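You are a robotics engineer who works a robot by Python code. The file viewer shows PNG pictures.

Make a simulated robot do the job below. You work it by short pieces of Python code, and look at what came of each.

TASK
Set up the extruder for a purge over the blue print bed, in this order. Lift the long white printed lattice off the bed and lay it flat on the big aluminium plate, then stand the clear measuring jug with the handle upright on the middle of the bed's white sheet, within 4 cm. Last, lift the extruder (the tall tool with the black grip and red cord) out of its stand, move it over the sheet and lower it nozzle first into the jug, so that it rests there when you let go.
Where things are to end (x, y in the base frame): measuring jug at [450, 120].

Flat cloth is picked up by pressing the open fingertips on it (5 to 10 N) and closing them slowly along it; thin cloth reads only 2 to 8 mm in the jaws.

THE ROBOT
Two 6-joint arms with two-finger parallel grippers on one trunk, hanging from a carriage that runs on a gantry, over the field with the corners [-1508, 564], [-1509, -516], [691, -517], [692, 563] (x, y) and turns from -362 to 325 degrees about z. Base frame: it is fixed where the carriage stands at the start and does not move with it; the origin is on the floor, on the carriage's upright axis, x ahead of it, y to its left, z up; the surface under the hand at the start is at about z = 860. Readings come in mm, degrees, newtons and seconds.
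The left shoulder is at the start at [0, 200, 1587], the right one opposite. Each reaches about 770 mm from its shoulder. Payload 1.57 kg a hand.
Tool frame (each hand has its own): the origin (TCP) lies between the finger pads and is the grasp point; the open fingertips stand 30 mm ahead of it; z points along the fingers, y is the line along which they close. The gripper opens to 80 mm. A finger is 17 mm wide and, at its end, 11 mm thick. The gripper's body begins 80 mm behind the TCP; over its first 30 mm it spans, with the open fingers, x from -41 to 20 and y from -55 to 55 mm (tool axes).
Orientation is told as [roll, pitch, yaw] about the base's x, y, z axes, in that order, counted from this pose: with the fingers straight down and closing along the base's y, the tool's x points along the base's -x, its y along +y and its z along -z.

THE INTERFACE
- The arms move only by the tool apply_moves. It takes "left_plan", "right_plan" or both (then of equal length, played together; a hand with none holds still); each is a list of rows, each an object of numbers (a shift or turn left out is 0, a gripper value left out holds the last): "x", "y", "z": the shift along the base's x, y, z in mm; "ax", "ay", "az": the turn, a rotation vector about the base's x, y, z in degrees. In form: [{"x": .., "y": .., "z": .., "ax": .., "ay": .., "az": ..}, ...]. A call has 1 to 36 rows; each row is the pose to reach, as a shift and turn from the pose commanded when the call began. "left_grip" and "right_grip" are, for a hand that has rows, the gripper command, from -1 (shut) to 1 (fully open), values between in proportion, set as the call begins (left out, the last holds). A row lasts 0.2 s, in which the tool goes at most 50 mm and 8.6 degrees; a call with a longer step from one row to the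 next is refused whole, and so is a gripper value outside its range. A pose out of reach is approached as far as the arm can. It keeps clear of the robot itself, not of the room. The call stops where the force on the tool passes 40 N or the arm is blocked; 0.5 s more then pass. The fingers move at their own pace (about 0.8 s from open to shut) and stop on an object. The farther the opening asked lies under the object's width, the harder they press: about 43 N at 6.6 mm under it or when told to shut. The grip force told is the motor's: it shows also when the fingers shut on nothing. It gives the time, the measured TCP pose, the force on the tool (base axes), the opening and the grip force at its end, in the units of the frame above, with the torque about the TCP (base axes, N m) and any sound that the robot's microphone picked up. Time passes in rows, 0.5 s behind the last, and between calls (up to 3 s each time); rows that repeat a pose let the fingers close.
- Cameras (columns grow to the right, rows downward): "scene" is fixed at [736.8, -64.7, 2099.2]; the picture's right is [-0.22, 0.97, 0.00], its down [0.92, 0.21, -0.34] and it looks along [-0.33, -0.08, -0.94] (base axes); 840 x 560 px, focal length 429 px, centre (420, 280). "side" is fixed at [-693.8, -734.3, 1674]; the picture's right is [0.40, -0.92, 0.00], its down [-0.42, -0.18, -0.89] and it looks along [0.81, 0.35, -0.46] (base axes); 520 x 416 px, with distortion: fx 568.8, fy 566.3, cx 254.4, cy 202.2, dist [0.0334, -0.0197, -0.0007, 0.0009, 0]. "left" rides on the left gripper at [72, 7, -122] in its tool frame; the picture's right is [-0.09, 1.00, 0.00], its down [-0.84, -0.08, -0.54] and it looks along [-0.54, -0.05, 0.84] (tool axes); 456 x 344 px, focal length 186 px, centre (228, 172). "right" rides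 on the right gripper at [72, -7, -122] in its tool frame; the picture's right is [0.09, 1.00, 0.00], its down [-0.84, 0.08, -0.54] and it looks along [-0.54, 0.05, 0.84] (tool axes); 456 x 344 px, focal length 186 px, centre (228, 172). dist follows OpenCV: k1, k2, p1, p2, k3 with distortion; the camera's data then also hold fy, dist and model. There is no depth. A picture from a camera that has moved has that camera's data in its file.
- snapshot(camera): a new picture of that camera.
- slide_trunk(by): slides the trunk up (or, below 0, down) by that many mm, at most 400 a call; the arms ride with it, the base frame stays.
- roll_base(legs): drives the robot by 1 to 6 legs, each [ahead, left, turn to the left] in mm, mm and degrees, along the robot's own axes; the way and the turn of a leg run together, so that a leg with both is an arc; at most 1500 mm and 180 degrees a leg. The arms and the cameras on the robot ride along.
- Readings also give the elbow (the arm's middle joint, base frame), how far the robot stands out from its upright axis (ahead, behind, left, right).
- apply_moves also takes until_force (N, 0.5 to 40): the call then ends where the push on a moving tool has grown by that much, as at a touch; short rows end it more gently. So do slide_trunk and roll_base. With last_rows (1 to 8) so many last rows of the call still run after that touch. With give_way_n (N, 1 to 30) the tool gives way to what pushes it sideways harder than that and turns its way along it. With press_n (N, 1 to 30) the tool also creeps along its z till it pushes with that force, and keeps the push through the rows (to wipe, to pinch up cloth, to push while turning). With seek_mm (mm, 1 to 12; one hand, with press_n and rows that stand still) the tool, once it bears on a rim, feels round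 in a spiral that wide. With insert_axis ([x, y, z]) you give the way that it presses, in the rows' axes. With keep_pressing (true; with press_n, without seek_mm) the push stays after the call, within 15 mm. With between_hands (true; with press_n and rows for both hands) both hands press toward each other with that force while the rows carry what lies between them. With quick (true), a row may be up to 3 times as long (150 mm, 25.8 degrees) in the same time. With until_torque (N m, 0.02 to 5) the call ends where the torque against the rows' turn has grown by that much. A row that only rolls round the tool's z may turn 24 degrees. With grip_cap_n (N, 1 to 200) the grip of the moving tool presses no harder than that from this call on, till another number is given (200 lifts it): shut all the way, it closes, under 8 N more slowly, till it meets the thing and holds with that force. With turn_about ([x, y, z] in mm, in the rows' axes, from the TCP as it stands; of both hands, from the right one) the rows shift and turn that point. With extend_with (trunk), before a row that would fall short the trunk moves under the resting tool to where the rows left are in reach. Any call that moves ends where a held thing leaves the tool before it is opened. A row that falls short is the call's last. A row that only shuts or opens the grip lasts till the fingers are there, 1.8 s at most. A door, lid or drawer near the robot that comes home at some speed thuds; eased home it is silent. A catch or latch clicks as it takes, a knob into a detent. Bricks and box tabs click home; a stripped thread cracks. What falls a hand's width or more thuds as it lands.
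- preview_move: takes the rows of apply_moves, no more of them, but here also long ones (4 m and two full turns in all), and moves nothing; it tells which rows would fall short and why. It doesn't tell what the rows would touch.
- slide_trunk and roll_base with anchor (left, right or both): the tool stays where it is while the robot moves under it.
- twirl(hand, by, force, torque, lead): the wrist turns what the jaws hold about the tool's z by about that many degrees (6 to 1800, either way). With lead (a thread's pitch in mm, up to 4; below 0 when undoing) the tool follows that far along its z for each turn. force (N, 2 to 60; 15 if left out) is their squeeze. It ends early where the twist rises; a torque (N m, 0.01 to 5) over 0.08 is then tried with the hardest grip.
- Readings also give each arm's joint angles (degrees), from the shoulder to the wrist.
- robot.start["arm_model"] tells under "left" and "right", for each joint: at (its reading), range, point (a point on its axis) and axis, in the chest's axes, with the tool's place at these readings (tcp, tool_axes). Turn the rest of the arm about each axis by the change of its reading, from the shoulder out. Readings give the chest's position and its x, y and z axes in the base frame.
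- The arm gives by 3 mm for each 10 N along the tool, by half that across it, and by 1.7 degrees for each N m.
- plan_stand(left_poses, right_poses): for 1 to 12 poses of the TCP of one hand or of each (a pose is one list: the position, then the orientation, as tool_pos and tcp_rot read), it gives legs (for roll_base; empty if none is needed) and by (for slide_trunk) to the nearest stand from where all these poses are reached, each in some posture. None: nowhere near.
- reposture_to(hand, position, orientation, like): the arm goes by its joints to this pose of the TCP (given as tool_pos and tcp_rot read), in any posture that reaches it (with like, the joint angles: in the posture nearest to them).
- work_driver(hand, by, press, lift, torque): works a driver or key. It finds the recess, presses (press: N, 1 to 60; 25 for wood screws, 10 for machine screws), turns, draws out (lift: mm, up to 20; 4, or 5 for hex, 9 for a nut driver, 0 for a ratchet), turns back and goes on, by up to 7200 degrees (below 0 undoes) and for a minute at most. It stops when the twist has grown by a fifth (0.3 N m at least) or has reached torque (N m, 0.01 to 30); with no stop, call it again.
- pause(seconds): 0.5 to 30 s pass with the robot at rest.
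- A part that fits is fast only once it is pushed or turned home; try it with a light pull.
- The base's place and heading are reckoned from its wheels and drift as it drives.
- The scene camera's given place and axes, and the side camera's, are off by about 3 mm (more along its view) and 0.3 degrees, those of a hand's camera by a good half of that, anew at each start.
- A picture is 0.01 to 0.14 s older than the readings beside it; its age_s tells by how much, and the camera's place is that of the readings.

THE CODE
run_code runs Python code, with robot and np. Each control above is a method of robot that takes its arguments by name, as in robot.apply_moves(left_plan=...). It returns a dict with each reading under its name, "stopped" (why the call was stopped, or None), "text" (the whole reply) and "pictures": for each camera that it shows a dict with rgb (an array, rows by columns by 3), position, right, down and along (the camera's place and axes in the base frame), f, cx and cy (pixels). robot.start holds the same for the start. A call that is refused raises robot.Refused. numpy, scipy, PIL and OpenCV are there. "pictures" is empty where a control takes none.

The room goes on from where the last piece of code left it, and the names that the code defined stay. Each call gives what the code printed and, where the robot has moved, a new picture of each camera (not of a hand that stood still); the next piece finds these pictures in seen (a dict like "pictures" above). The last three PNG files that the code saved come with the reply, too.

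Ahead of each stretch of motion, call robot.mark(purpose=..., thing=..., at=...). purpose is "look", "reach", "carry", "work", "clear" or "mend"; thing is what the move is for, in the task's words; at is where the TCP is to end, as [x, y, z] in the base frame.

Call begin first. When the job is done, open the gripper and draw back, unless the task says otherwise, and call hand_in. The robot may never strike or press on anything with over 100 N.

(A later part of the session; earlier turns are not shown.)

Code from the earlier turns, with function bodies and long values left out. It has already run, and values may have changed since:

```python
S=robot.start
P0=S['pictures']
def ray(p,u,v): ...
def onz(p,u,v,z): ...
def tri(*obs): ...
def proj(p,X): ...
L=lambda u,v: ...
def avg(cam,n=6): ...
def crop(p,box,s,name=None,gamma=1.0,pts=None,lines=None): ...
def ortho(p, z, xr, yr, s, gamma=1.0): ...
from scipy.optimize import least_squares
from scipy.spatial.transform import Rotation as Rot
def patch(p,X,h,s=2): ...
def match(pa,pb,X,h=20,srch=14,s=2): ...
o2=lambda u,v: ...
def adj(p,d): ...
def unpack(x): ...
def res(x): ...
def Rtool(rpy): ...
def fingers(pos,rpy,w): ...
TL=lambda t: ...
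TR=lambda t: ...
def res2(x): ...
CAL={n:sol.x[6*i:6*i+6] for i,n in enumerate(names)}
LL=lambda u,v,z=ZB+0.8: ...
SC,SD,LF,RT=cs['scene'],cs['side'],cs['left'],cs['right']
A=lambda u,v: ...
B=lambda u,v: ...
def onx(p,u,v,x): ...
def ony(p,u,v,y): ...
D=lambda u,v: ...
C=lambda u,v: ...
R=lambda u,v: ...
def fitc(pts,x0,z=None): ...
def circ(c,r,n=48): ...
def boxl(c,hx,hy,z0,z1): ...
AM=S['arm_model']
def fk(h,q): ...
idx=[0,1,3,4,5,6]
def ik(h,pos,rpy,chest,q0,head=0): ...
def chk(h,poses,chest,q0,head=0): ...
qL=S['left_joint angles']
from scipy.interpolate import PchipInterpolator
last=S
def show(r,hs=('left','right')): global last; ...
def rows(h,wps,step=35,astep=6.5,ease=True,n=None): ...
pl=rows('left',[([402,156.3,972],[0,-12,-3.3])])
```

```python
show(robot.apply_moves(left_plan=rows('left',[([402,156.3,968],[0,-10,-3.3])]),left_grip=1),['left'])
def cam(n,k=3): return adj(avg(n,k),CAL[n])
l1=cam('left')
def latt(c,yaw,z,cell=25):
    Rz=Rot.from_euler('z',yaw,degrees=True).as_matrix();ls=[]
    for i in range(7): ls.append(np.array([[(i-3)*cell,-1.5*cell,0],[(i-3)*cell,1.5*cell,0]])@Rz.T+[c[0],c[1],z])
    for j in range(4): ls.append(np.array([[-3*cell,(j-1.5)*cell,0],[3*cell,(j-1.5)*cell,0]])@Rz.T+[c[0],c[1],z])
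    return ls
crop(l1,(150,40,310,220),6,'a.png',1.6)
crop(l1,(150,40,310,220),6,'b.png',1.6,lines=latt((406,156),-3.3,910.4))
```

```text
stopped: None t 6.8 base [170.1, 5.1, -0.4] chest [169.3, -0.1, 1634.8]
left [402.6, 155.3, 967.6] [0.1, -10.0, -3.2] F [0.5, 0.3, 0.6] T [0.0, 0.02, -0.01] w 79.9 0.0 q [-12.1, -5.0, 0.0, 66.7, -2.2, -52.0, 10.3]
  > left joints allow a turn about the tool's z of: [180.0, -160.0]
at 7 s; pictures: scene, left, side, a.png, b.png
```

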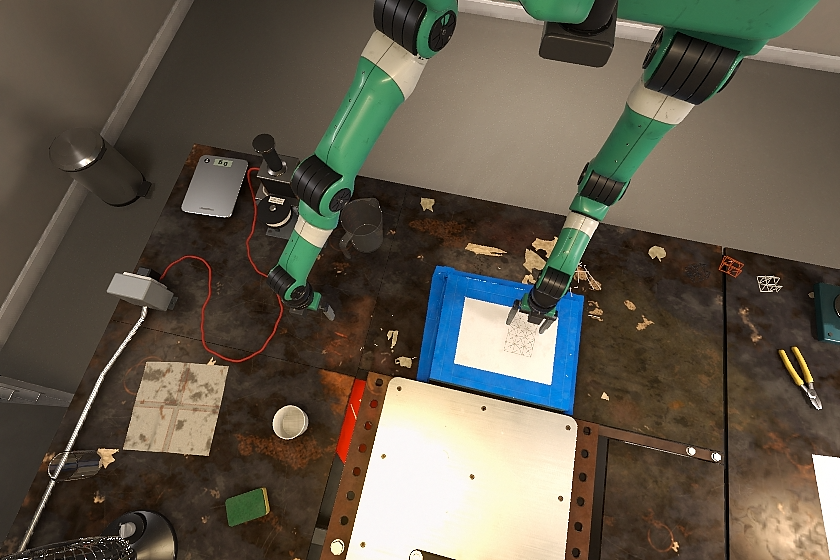

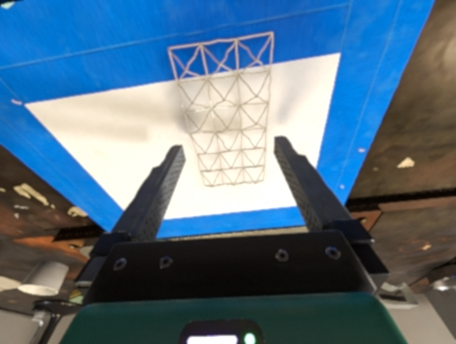

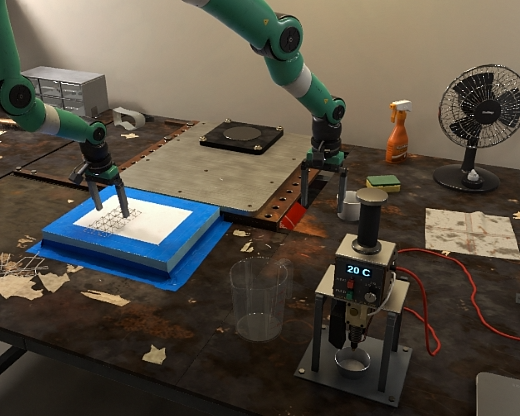

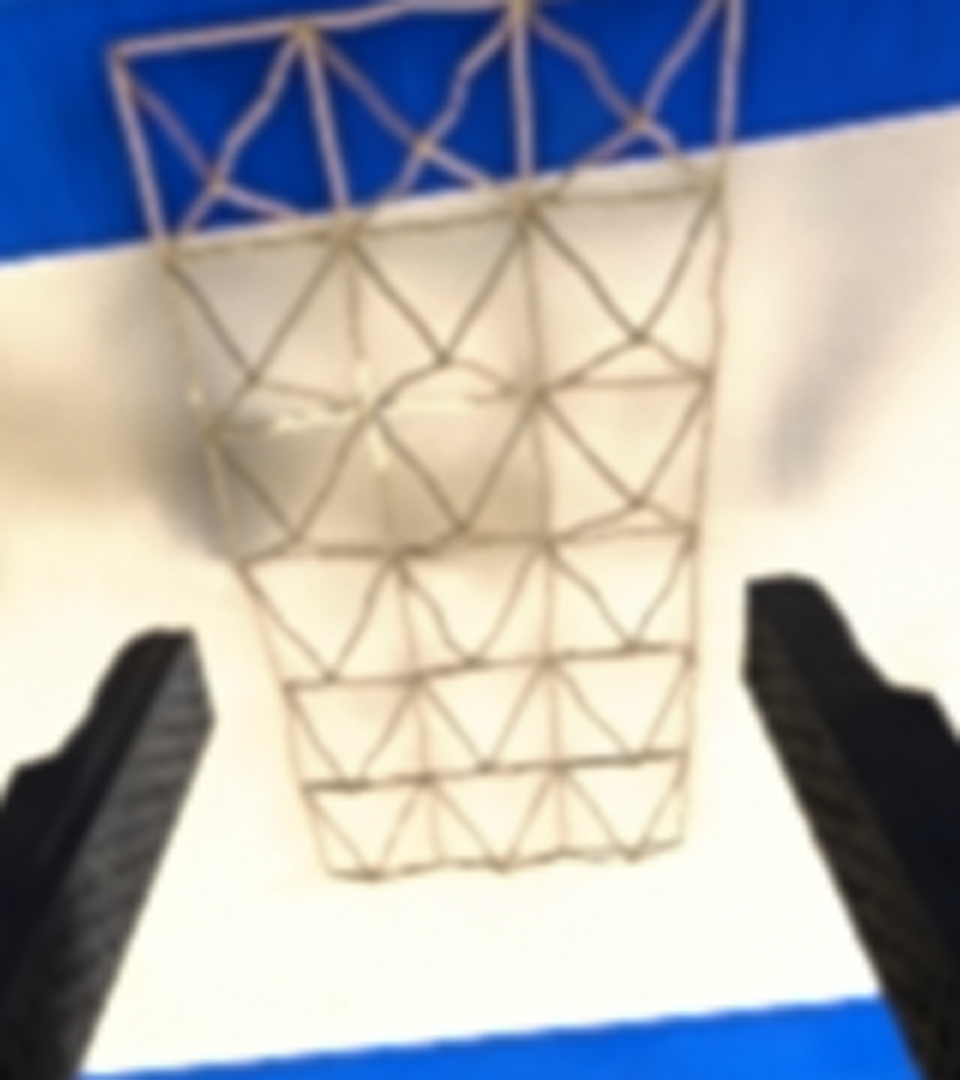

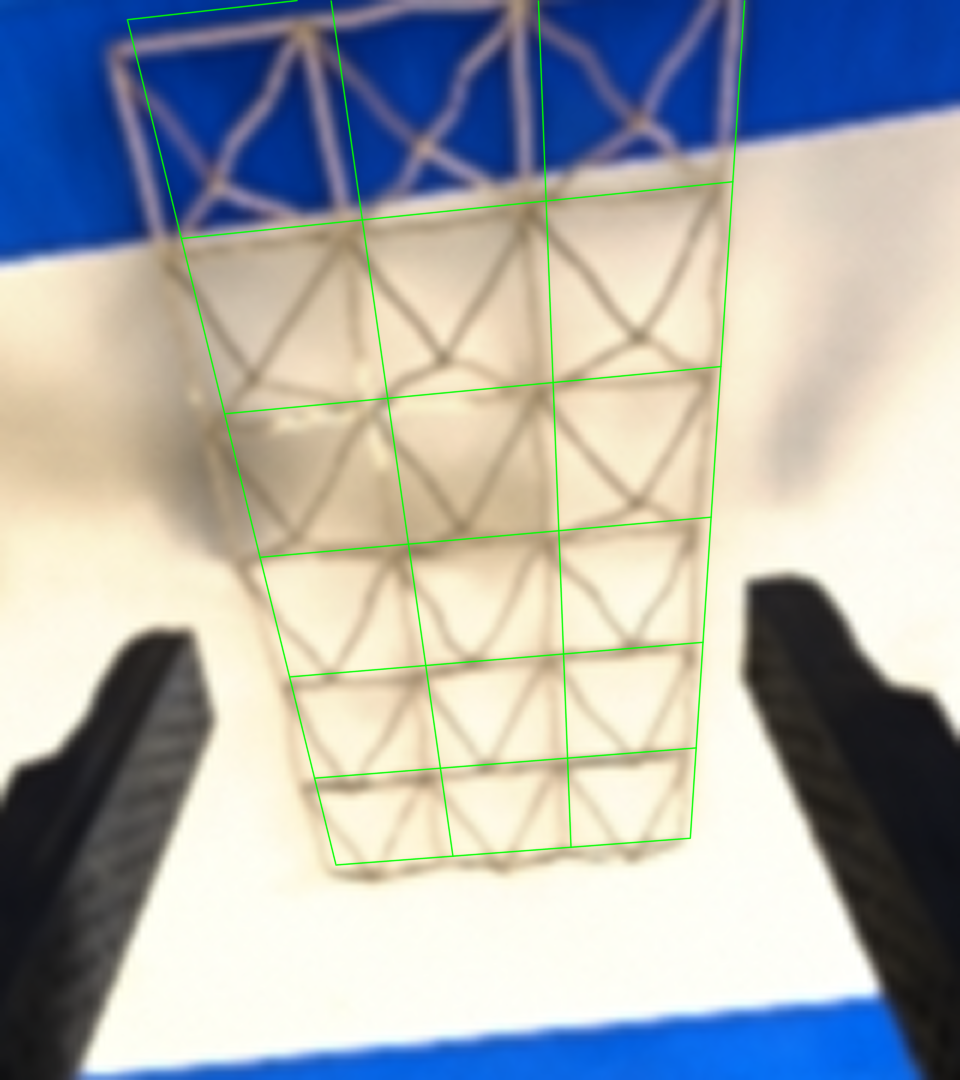

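```python
nodes={(0,0):(117,52),(0,1):(303,28),(0,2):(517,5),(1,0):(165,256),(1,1):(345,232),(1,2):(527,207),(1,3):(720,187),(2,0):(208,430),(2,1):(370,406),(2,2):(538,394),(2,3):(710,376),
(3,0):(240,566),(3,1):(397,557),(3,2):(546,537),(3,3):(697,527),(4,0):(287,686),(4,1):(417,674),(4,2):(550,659),(4,3):(694,648),(5,0):(304,786),(5,1):(428,775),(5,2):(558,765),(5,3):(686,755),(6,0):(333,873),(6,3):(681,843)}
ij=np.array(list(nodes))-[3,1.5];W=np.array([onz(l1,150+u/6,40+v/6,910.6)[:2] for u,v in nodes.values()])
def f(x):
    a=np.radians(x[2]);Rz=np.array([[np.cos(a),-np.sin(a)],[np.sin(a),np.cos(a)]]);return ((ij*x[3:5])@Rz.T+x[:2]-W).ravel()
s=least_squares(f,[406,156,-3,25,25]);print(s.x.round(2),np.abs(s.fun).max())
a=np.radians(s.x[2]);nn=np.array([-np.sin(a),np.cos(a)])
print([(k,round(float((w-s.x[:2])@nn),1)) for k,w in zip(nodes,W) if k[1] in(0,3)])
# finger inner faces in the tool frame
Rm=Rtool(last['left_tcp_rot']);p0=np.array(last['left_tool_pos'])
for u,v in [(193,630),(213,717),(747,582),(744,675)]:
    o,d=ray(l1,150+u/6,40+v/6);o=Rm.T@(o-p0);d=Rm.T@d;print((o+d*(30-o[2])/d[2]).round(1))
```

```text
[407.37 153.66  -2.82  24.9   25.12] 1.385967189144452
[((0, 0), -36.8), ((1, 0), -37.6), ((1, 3), 38.5), ((2, 0), -38.1), ((2, 3), 38.4), ((3, 0), -38.9), ((3, 3), 37.5), ((4, 0), -36.3), ((4, 3), 37.9), ((5, 0), -38.1), ((5, 3), 37.4), ((6, 0), -36.9), ((6, 3), 37.2)]
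[  6.2 -42.6  30. ]
[ -8.4 -42.8  30. ]
[ 6.2 38.5 30. ]
[-8.8 38.7 30. ]
at 7 s; pictures: none, as the robot has not moved
```

```python
raw=robot.snapshot(camera='left')
for p,r in((P0['left'],S),(raw['pictures']['left'],last)):
    Rm=Rtool(r['left_tcp_rot']);print(Rm.T@(p['position']-r['left_tool_pos']),Rm.T@p['along'])
print(raw['text'])
p0=np.array(last['left_tool_pos'])
pl=rows('left',[([406,p0[1]+0.1,950],[0,-2,-2.9]),([407,p0[1]+0.1,944],[0,0,-2.9]),([407,p0[1]+0.1,937.5],[0,0,-2.9])],step=2.5,astep=2.5,ease=False)
print(len(pl))
show(robot.apply_moves(left_plan=pl,until_force=3),['left'])
l2=cam('left')
crop(l2,(150,30,310,210),6,'a.png',1.2)
crop(cam('side'),(80,180,160,245),12,'b.png',1.0)
```

```text
[  72.71162982    9.08166625 -119.85988581] [-0.54021875 -0.04836757  0.84016554]
[  71.90930622    7.2911737  -121.62228605] [-0.53993182 -0.04971436  0.84023911]
taken
13
stopped: stopped in row 13 (left hand): the force on the tool changed by as much as was asked; the commanded pose now lies on the row's line, as far along as the tool got t 10.0 base [170.2, 5.2, -0.4] chest [169.3, -0.0, 1634.7]
left [407.6, 156.4, 941.1] [-0.2, 0.0, -3.0] F [-0.5, 0.1, 0.9] T [0.05, 0.01, 0.0] w 79.9 0.0 q [-9.8, 8.8, 0.0, 42.4, 0.2, -51.2, 6.7]
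  > left joints allow a turn about the tool's z of: [180.0, -160.0]
  > stopped in row 13 (left hand): the force on the tool changed by as much as was asked; the commanded pose now lies on the row's line, as far along as the tool got
at 10 s; pictures: scene, left, side, a.png, b.png
```

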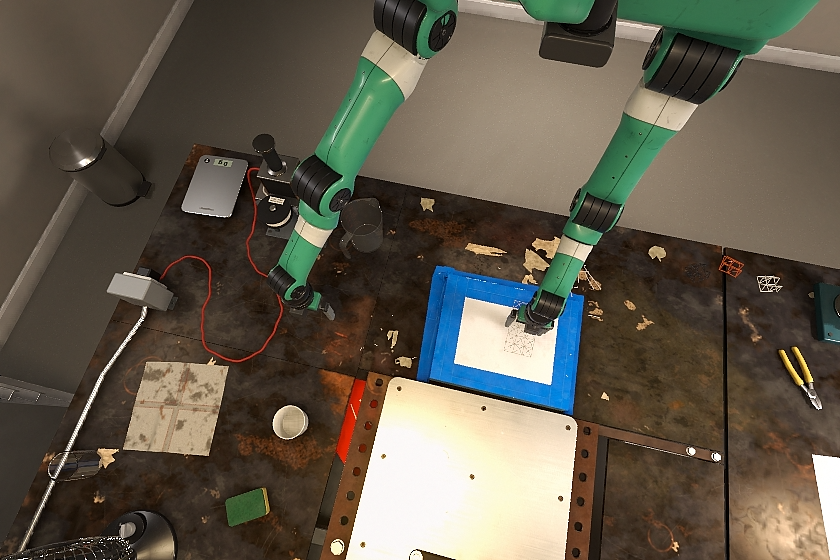

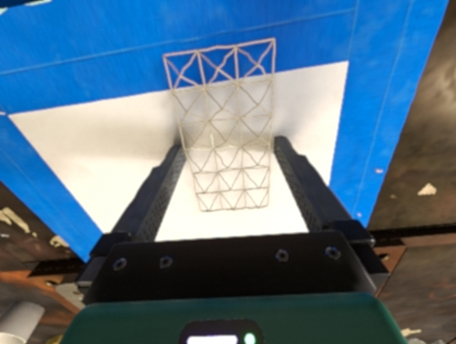

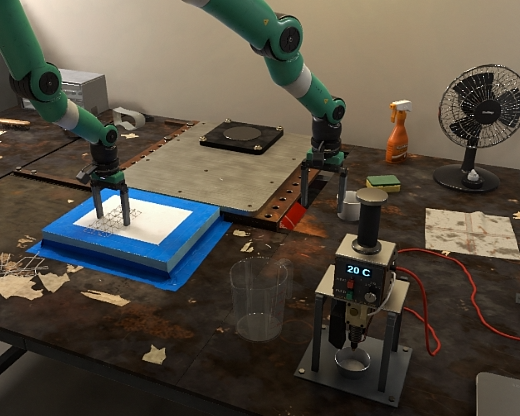

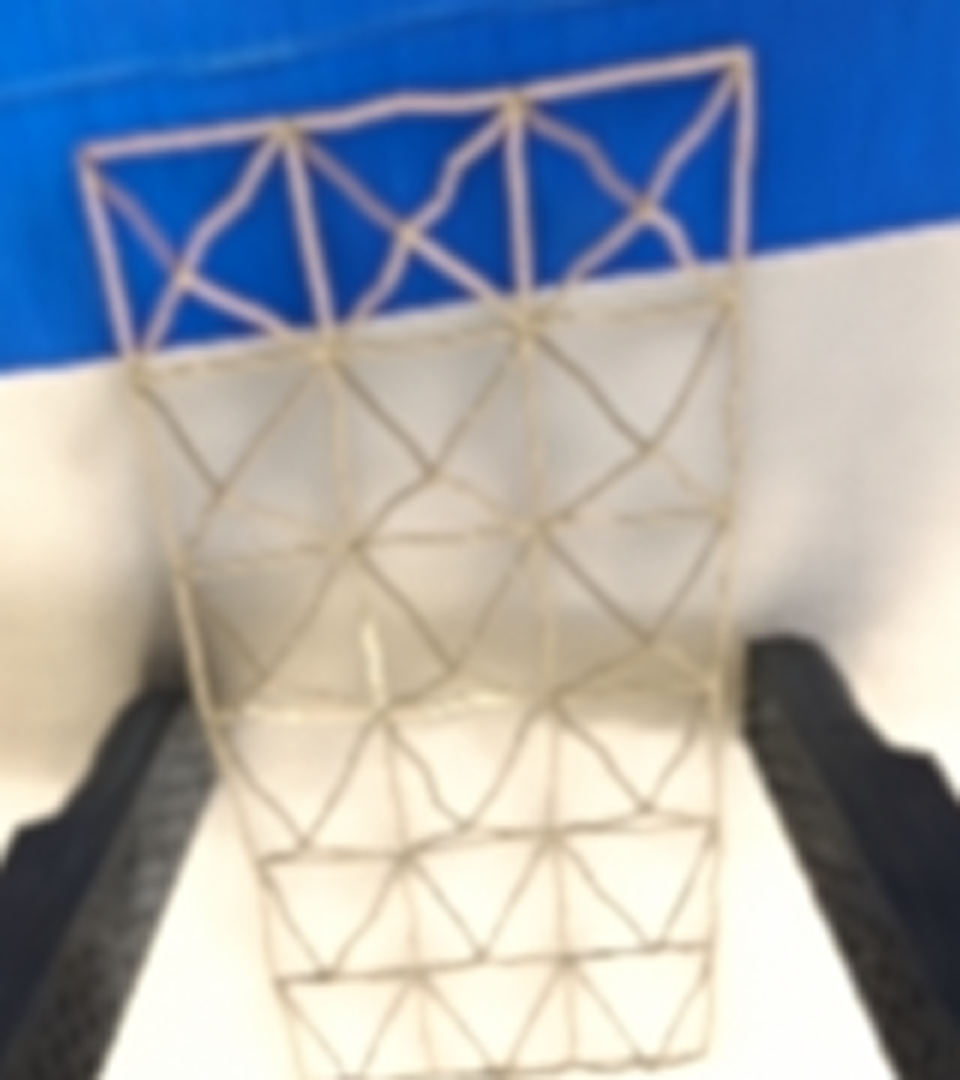

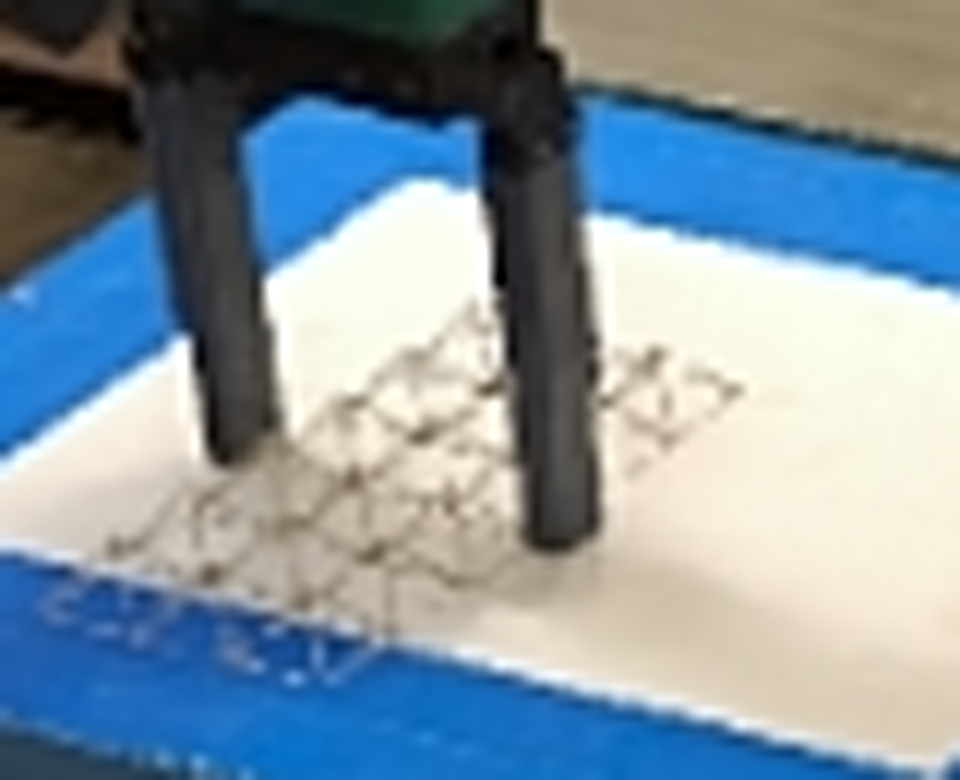

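```python
show(robot.apply_moves(left_plan=[dict(y=-1.6,z=0.1),dict(y=-1.8,z=-.8),dict(y=-1.8,z=-1.6),dict(y=-1.8,z=-2.3)],until_force=2.5),['left'])
show(robot.apply_moves(left_plan=[{}]*3,left_grip=-1,grip_cap_n=7),['left'])
crop(cam('left'),(150,30,310,210),6,'a.png',1.2)
```

```text
stopped: stopped in row 3 (left hand): the force on the tool changed by as much as was asked; the commanded pose now lies on the row's line, as far along as the tool got t 11.2 base [170.1, 5.1, -0.4] chest [169.3, -0.1, 1634.7]
left [406.7, 156.1, 941.1] [-0.2, 0.0, -3.2] F [0.0, -1.2, 0.2] T [0.0, 0.03, 0.03] w 79.9 0.1 q [-10.0, 8.6, 0.0, 42.6, 0.3, -51.2, 6.9]
  > left joints allow a turn about the tool's z of: [180.0, -160.0]
  > stopped in row 3 (left hand): the force on the tool changed by as much as was asked; the commanded pose now lies on the row's line, as far along as the tool got
stopped: None t 12.6 base [170.1, 5.1, -0.4] chest [169.4, -0.1, 1634.8]
left [406.3, 155.5, 942.4] [-0.2, 0.0, -3.1] F [-1.2, -0.5, 4.3] T [0.01, 0.03, -0.01] w 73.0 4.9 q [-10.1, 8.5, 0.0, 43.3, 0.2, -51.8, 7.0]
  > left_mean force: [-0.28, 0.06, 2.69]
  > right_mean force: [-0.01, -0.1, 0.01]
  > left joints allow a turn about the tool's z of: [180.0, -160.0]
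at 13 s; pictures: scene, left, side, a.png
```

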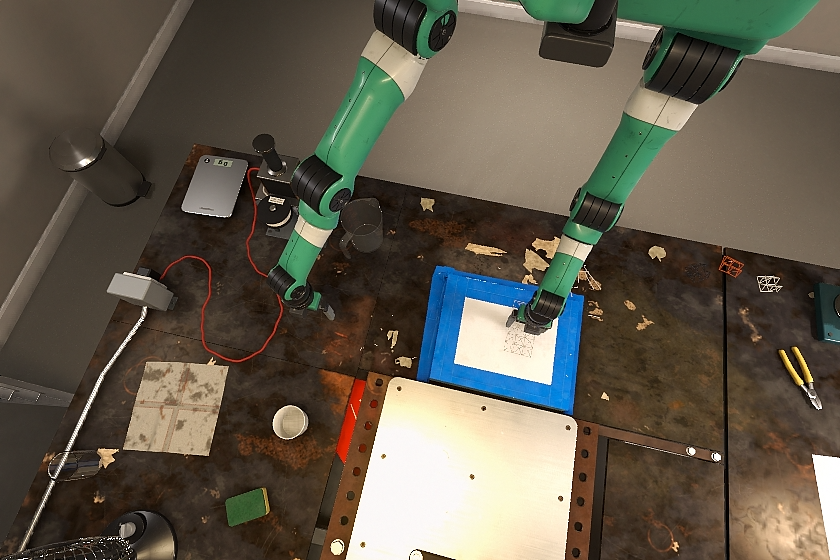

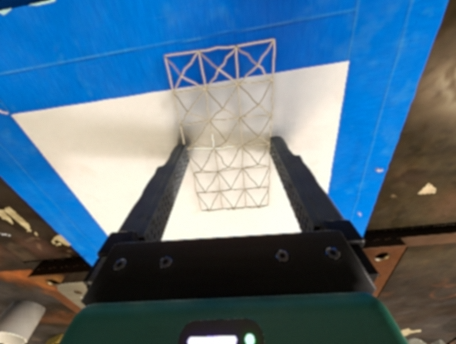

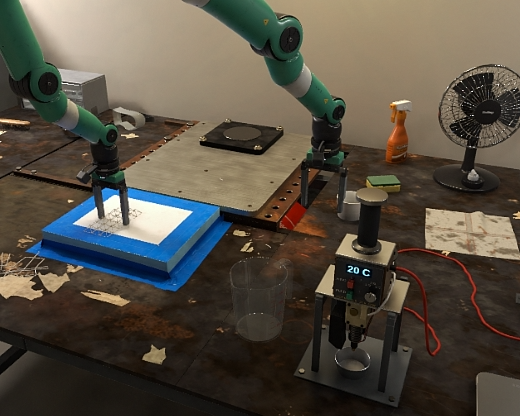

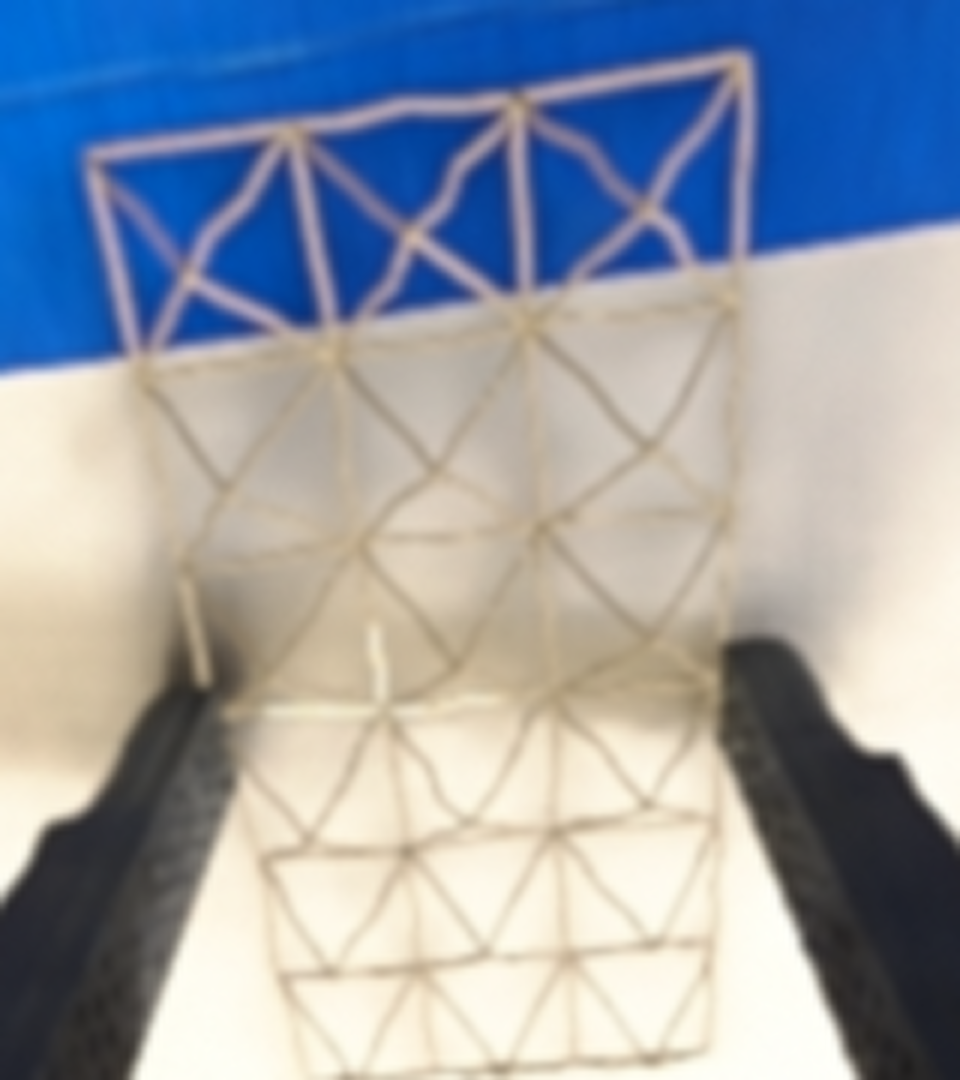

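```python
robot.mark(purpose='carry',thing='long white printed lattice',at=[735,155,938])
show(robot.apply_moves(left_plan=[dict(z=2),dict(z=5),dict(z=9),dict(z=12)]),['left'])
crop(cam('left'),(150,30,310,210),6,'a.png',1.2)
crop(cam('side'),(80,180,160,245),12,'b.png',1.0)
```

```text
stopped: stopped in row 4 (left hand): the held thing left the tool; the commanded pose is now the measured one t 13.6 base [170.1, 5.1, -0.4] chest [169.3, -0.1, 1634.7]
left [406.6, 155.4, 949.3] [-0.3, 0.1, -3.2] F [0.1, -0.1, 0.1] T [-0.02, 0.02, -0.02] w 65.7 0.0 q [-10.1, 6.6, 0.0, 48.5, 0.2, -55.1, 7.0]
  > left hand out of reach, approached as far as the arm can: row 4 (row 4: joint 5 at its end (1 is at the shoulder); short by 4.0 mm and 0.0 degrees)
  > left joints allow a turn about the tool's z of: [180.0, -160.0]
  > stopped in row 4 (left hand): the held thing left the tool; the commanded pose is now the measured one
at 14 s; pictures: scene, left, side, a.png, b.png
```

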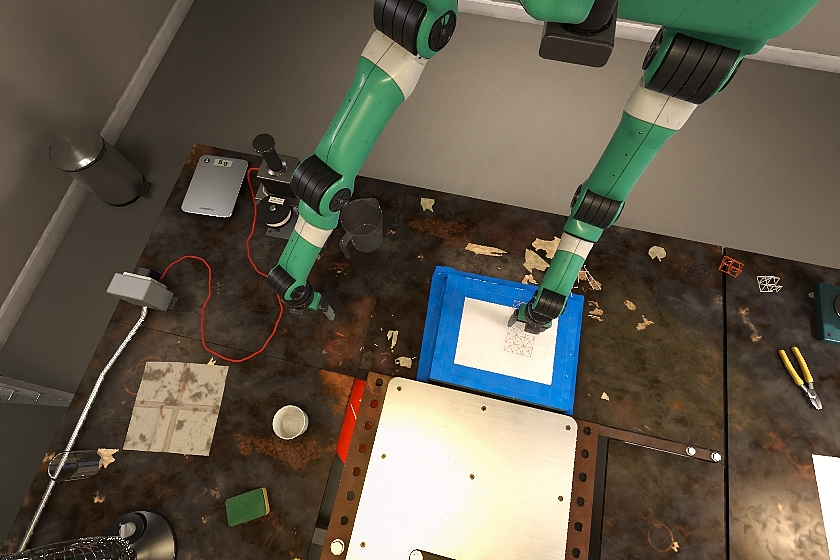

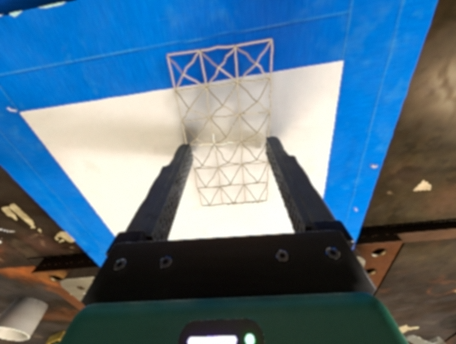

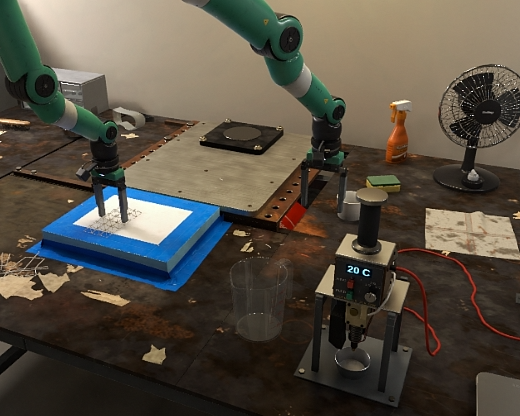

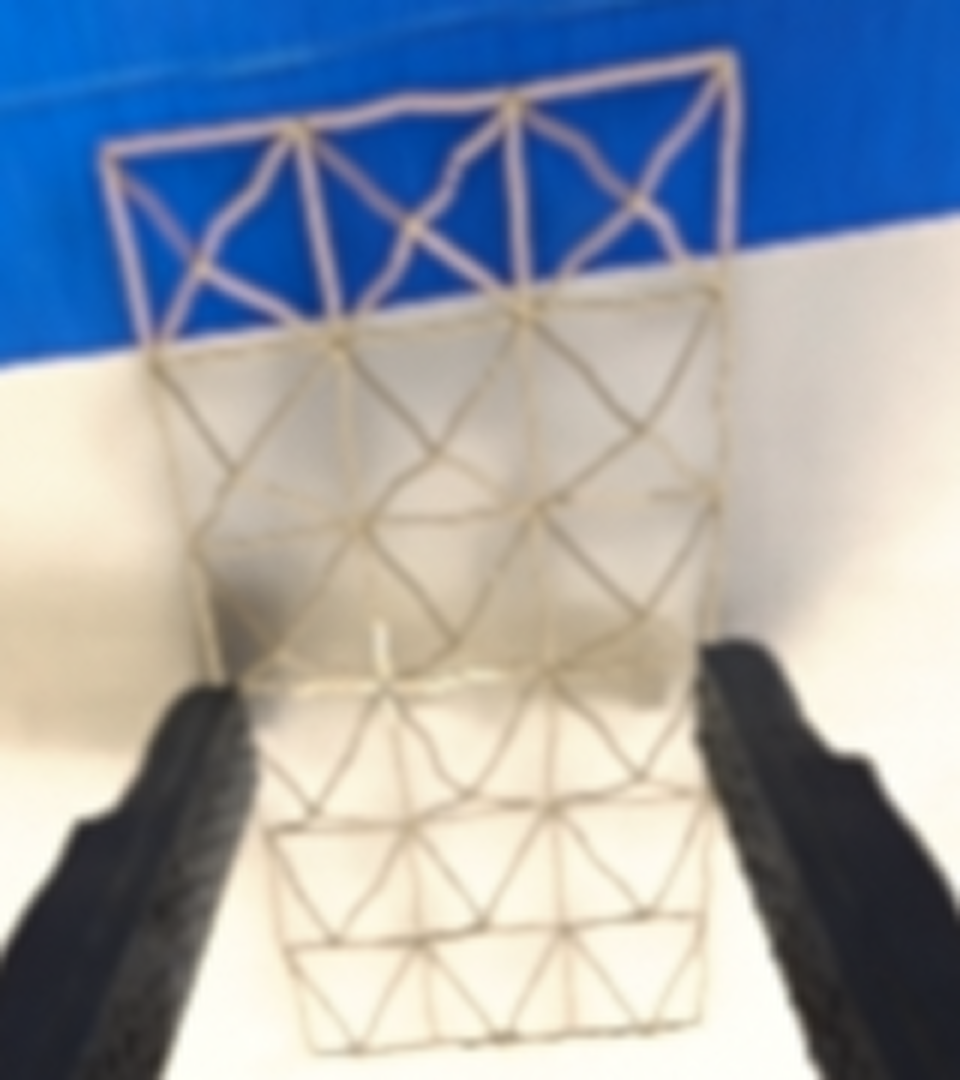

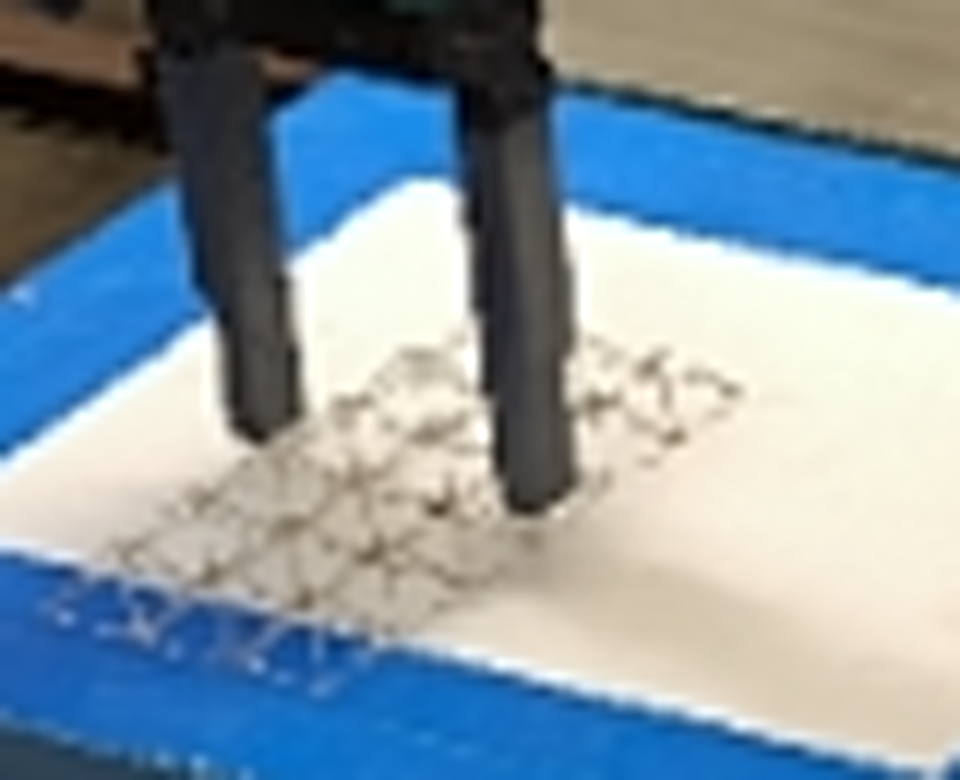

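```python
robot.mark(purpose='mend',thing='long white printed lattice',at=[407,154,940])
show(robot.apply_moves(left_plan=[dict(y=-1.4,z=0),dict(y=-1.4,z=-1),dict(y=-1.4,z=-3),dict(y=-1.4,z=-5.5)],left_grip=1),['left'])
l3=cam('left',5)
crop(l3,(165,115,295,180),9,'a.png',1.5)
crop(l2,(165,115,295,180),9,'b.png',1.5)
```

```text
stopped: None t 14.9 base [170.1, 5.1, -0.4] chest [169.3, -0.1, 1634.8]
left [405.4, 153.0, 944.5] [-0.2, 0.1, -3.1] F [0.0, 1.1, -0.1] T [0.01, 0.0, 0.03] w 80.0 0.1 q [-10.6, 7.8, 0.0, 44.9, 0.2, -52.9, 7.5]
  > left joints allow a turn about the tool's z of: [180.0, -160.0]
at 15 s; pictures: scene, left, side, a.png, b.png
```

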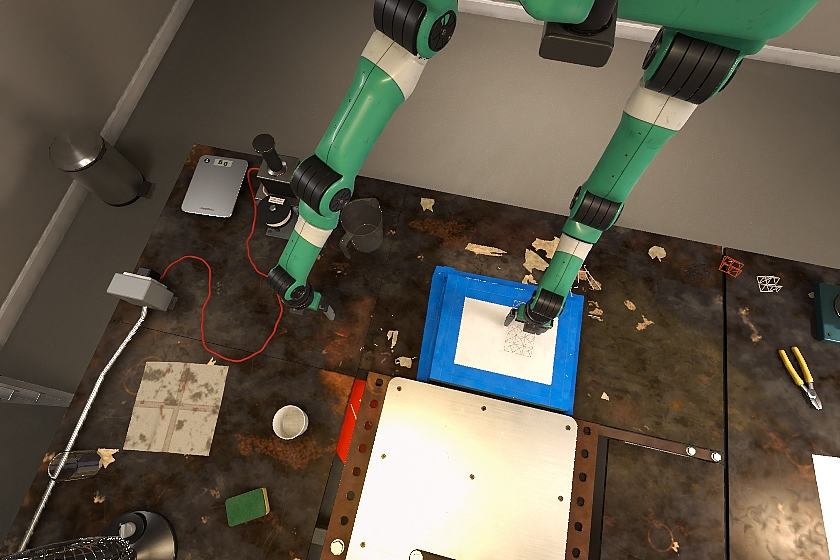

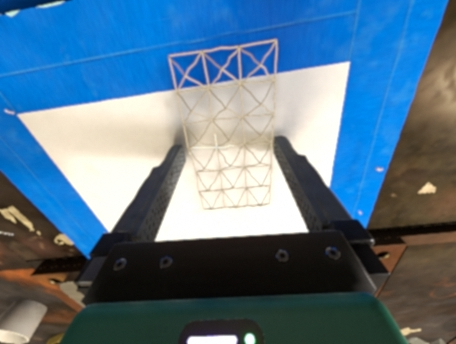

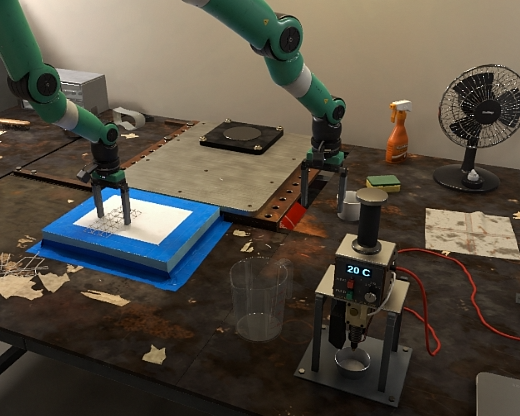

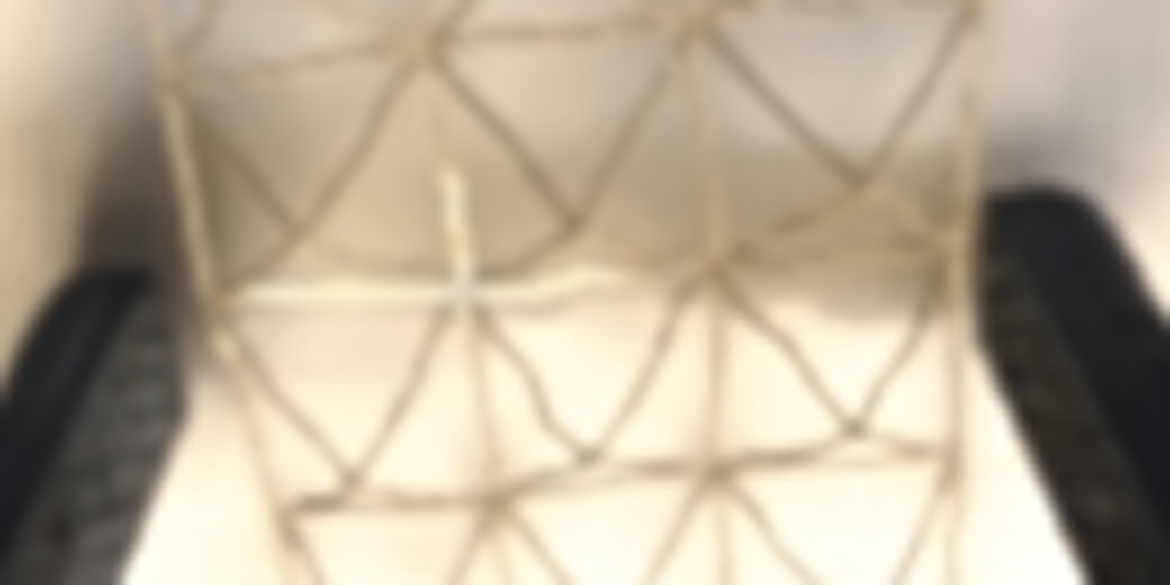

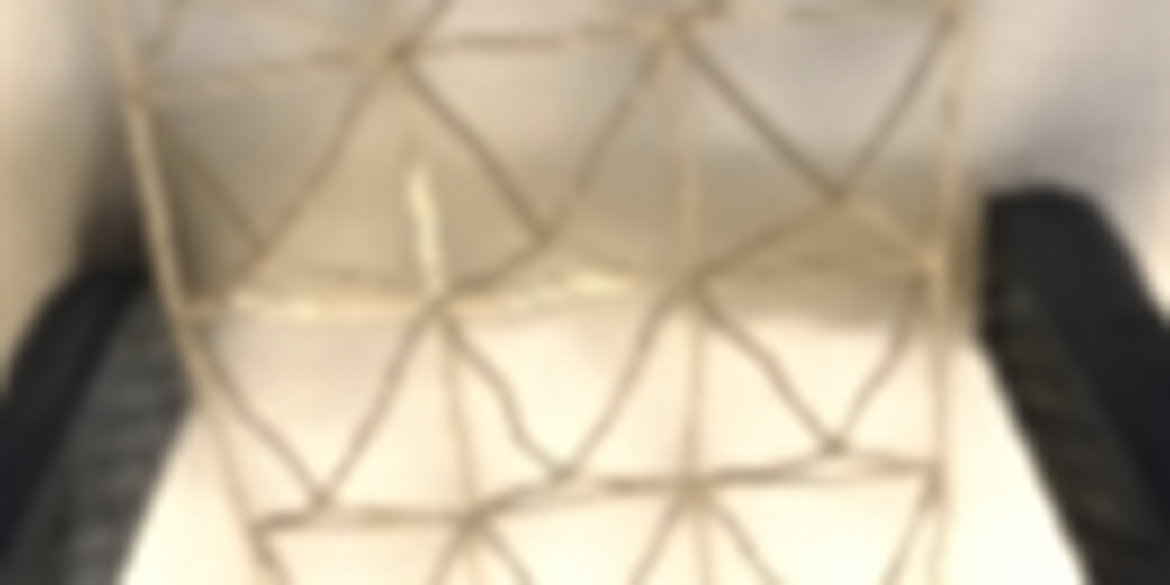

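```python
show(robot.apply_moves(left_plan=[dict(y=0.6,z=-z) for z in (1.5,3,4,5,6,7,8)],until_force=5),['left'])
l4=cam('left',5)
crop(l4,(165,115,295,180),9,'a.png',1.2)
```

```text
stopped: stopped in row 6 (left hand): the force on the tool changed by as much as was asked; the commanded pose now lies on the row's line, as far along as the tool got t 16.6 base [170.1, 5.1, -0.4] chest [169.3, -0.1, 1634.7]
left [407.9, 155.0, 940.1] [-0.1, 0.1, -3.1] F [-0.2, -1.2, 1.5] T [0.01, -0.03, 0.02] w 80.0 0.0 q [-10.3, 9.2, 0.0, 41.8, 0.1, -51.0, 7.2]
  > left joints allow a turn about the tool's z of: [180.0, -160.0]
  > stopped in row 6 (left hand): the force on the tool changed by as much as was asked; the commanded pose now lies on the row's line, as far along as the tool got
at 17 s; pictures: scene, left, side, a.png
```

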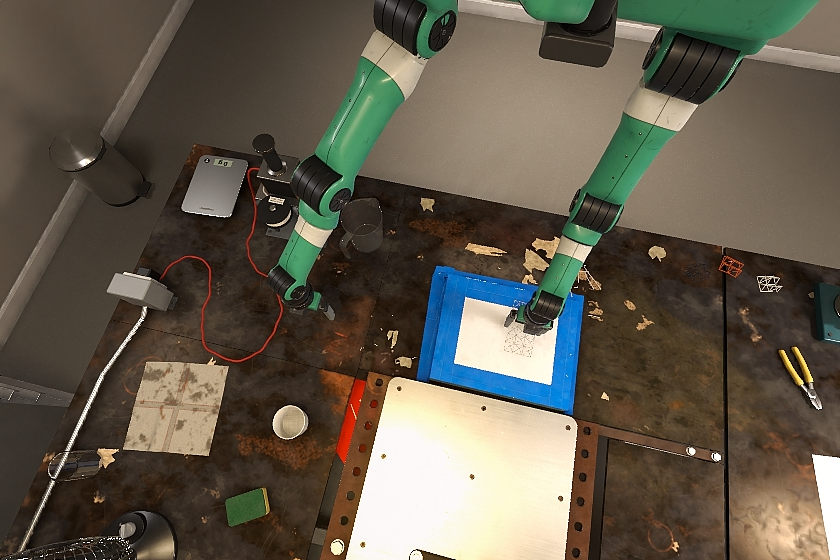

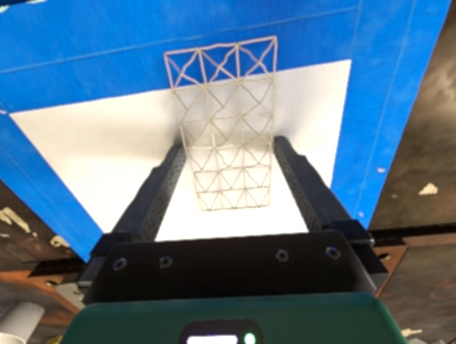

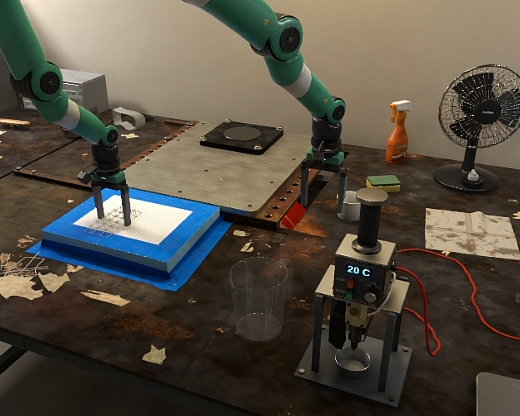

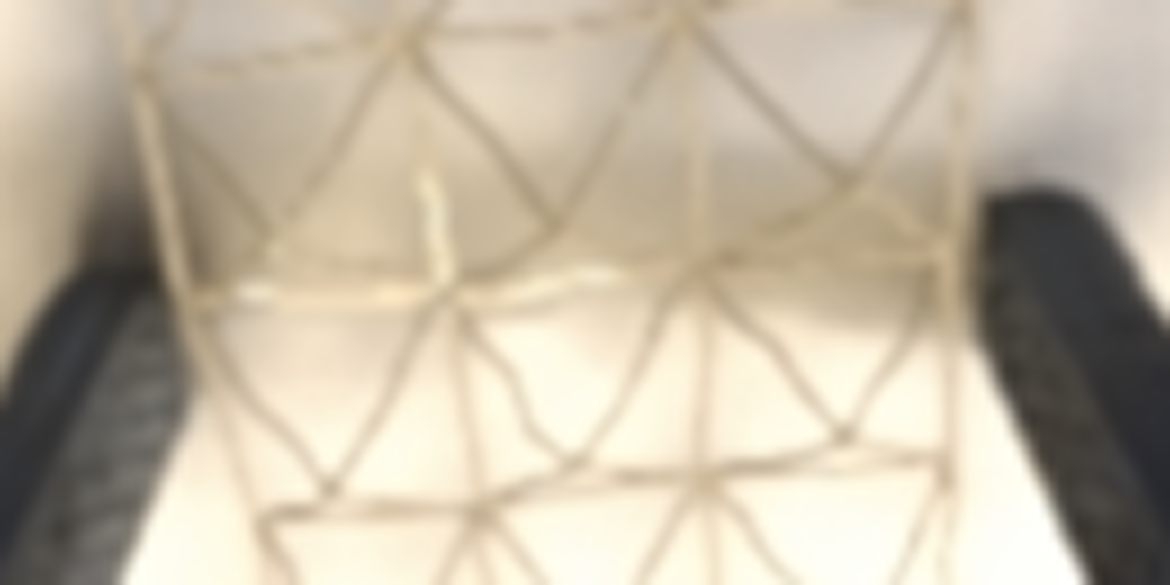

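```python
show(robot.apply_moves(left_plan=[dict(z=-1),dict(z=-1.7)]),['left'])
show(robot.apply_moves(left_plan=[{}]*3,left_grip=-1,grip_cap_n=11),['left'])
l5=cam('left',5)
crop(l5,(165,115,295,180),9,'a.png',1.0)
```

```text
stopped: None t 17.1 base [170.1, 5.1, -0.4] chest [169.2, -0.0, 1635.0]
left [408.0, 155.0, 940.0] [0.1, 0.1, -3.1] F [-2.7, -1.1, 9.2] T [0.05, 0.01, 0.02] w 79.7 0.1 q [-10.4, 9.4, 0.0, 41.3, 0.0, -50.8, 7.5]
  > left joints allow a turn about the tool's z of: [180.0, -160.0]
stopped: None t 18.2 base [170.1, 5.1, -0.4] chest [169.4, 0.1, 1634.8]
left [409.5, 155.2, 941.3] [0.1, 0.0, -3.0] F [-1.3, 0.6, 9.6] T [-0.04, -0.03, -0.03] w 75.1 6.8 q [-10.4, 9.4, 0.0, 41.4, 0.0, -50.8, 7.5]
  > left_mean force: [-1.51, -0.08, 9.5]
  > right_mean force: [0.1, 0.02, 0.07]
  > left joints allow a turn about the tool's z of: [180.0, -160.0]
at 18 s; pictures: scene, left, side, a.png
```

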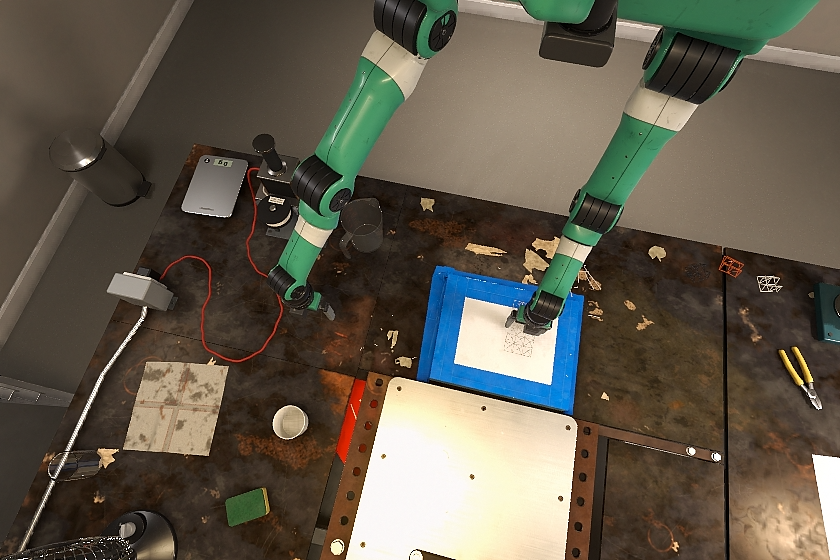

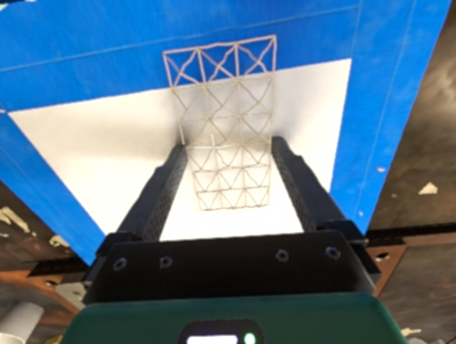

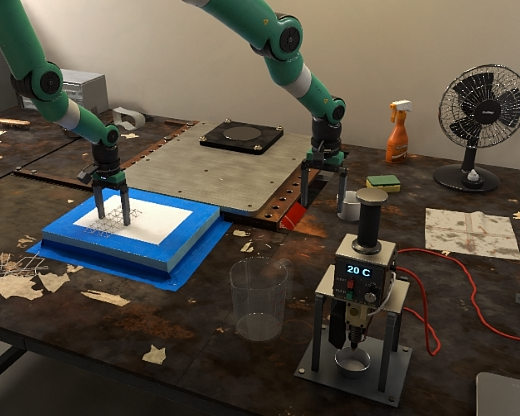

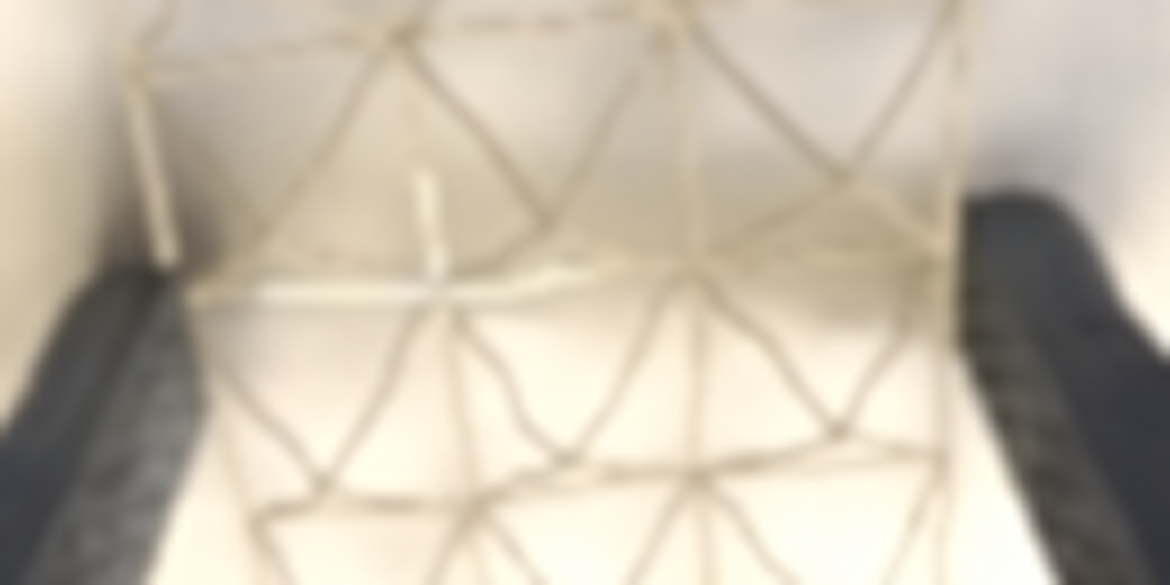

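```python
robot.mark(purpose='carry',thing='long white printed lattice',at=[735,155,938])
show(robot.apply_moves(left_plan=[dict(z=2),dict(z=5),dict(z=9),dict(z=14,ay=-2,x=1)]),['left'])
l6=cam('left',3)
crop(l6,(165,115,295,180),9,'a.png',1.0)
crop(cam('side'),(80,180,160,245),12,'b.png',1.0)
```

```text
stopped: stopped in row 4 (left hand): the held thing left the tool; the commanded pose is now the measured one t 20.4 base [170.1, 5.1, -0.4] chest [169.3, -0.0, 1634.8]
left [408.4, 154.9, 953.9] [0.0, -1.8, -3.0] F [0.2, -0.9, 3.7] T [0.0, 0.03, -0.03] w 55.4 9.7 q [-10.6, 4.7, 0.0, 52.4, -0.3, -55.3, 7.9]
  > left joints allow a turn about the tool's z of: [180.0, -160.0]
  > stopped in row 4 (left hand): the held thing left the tool; the commanded pose is now the measured one
at 20 s; pictures: scene, left, side, a.png, b.png
```

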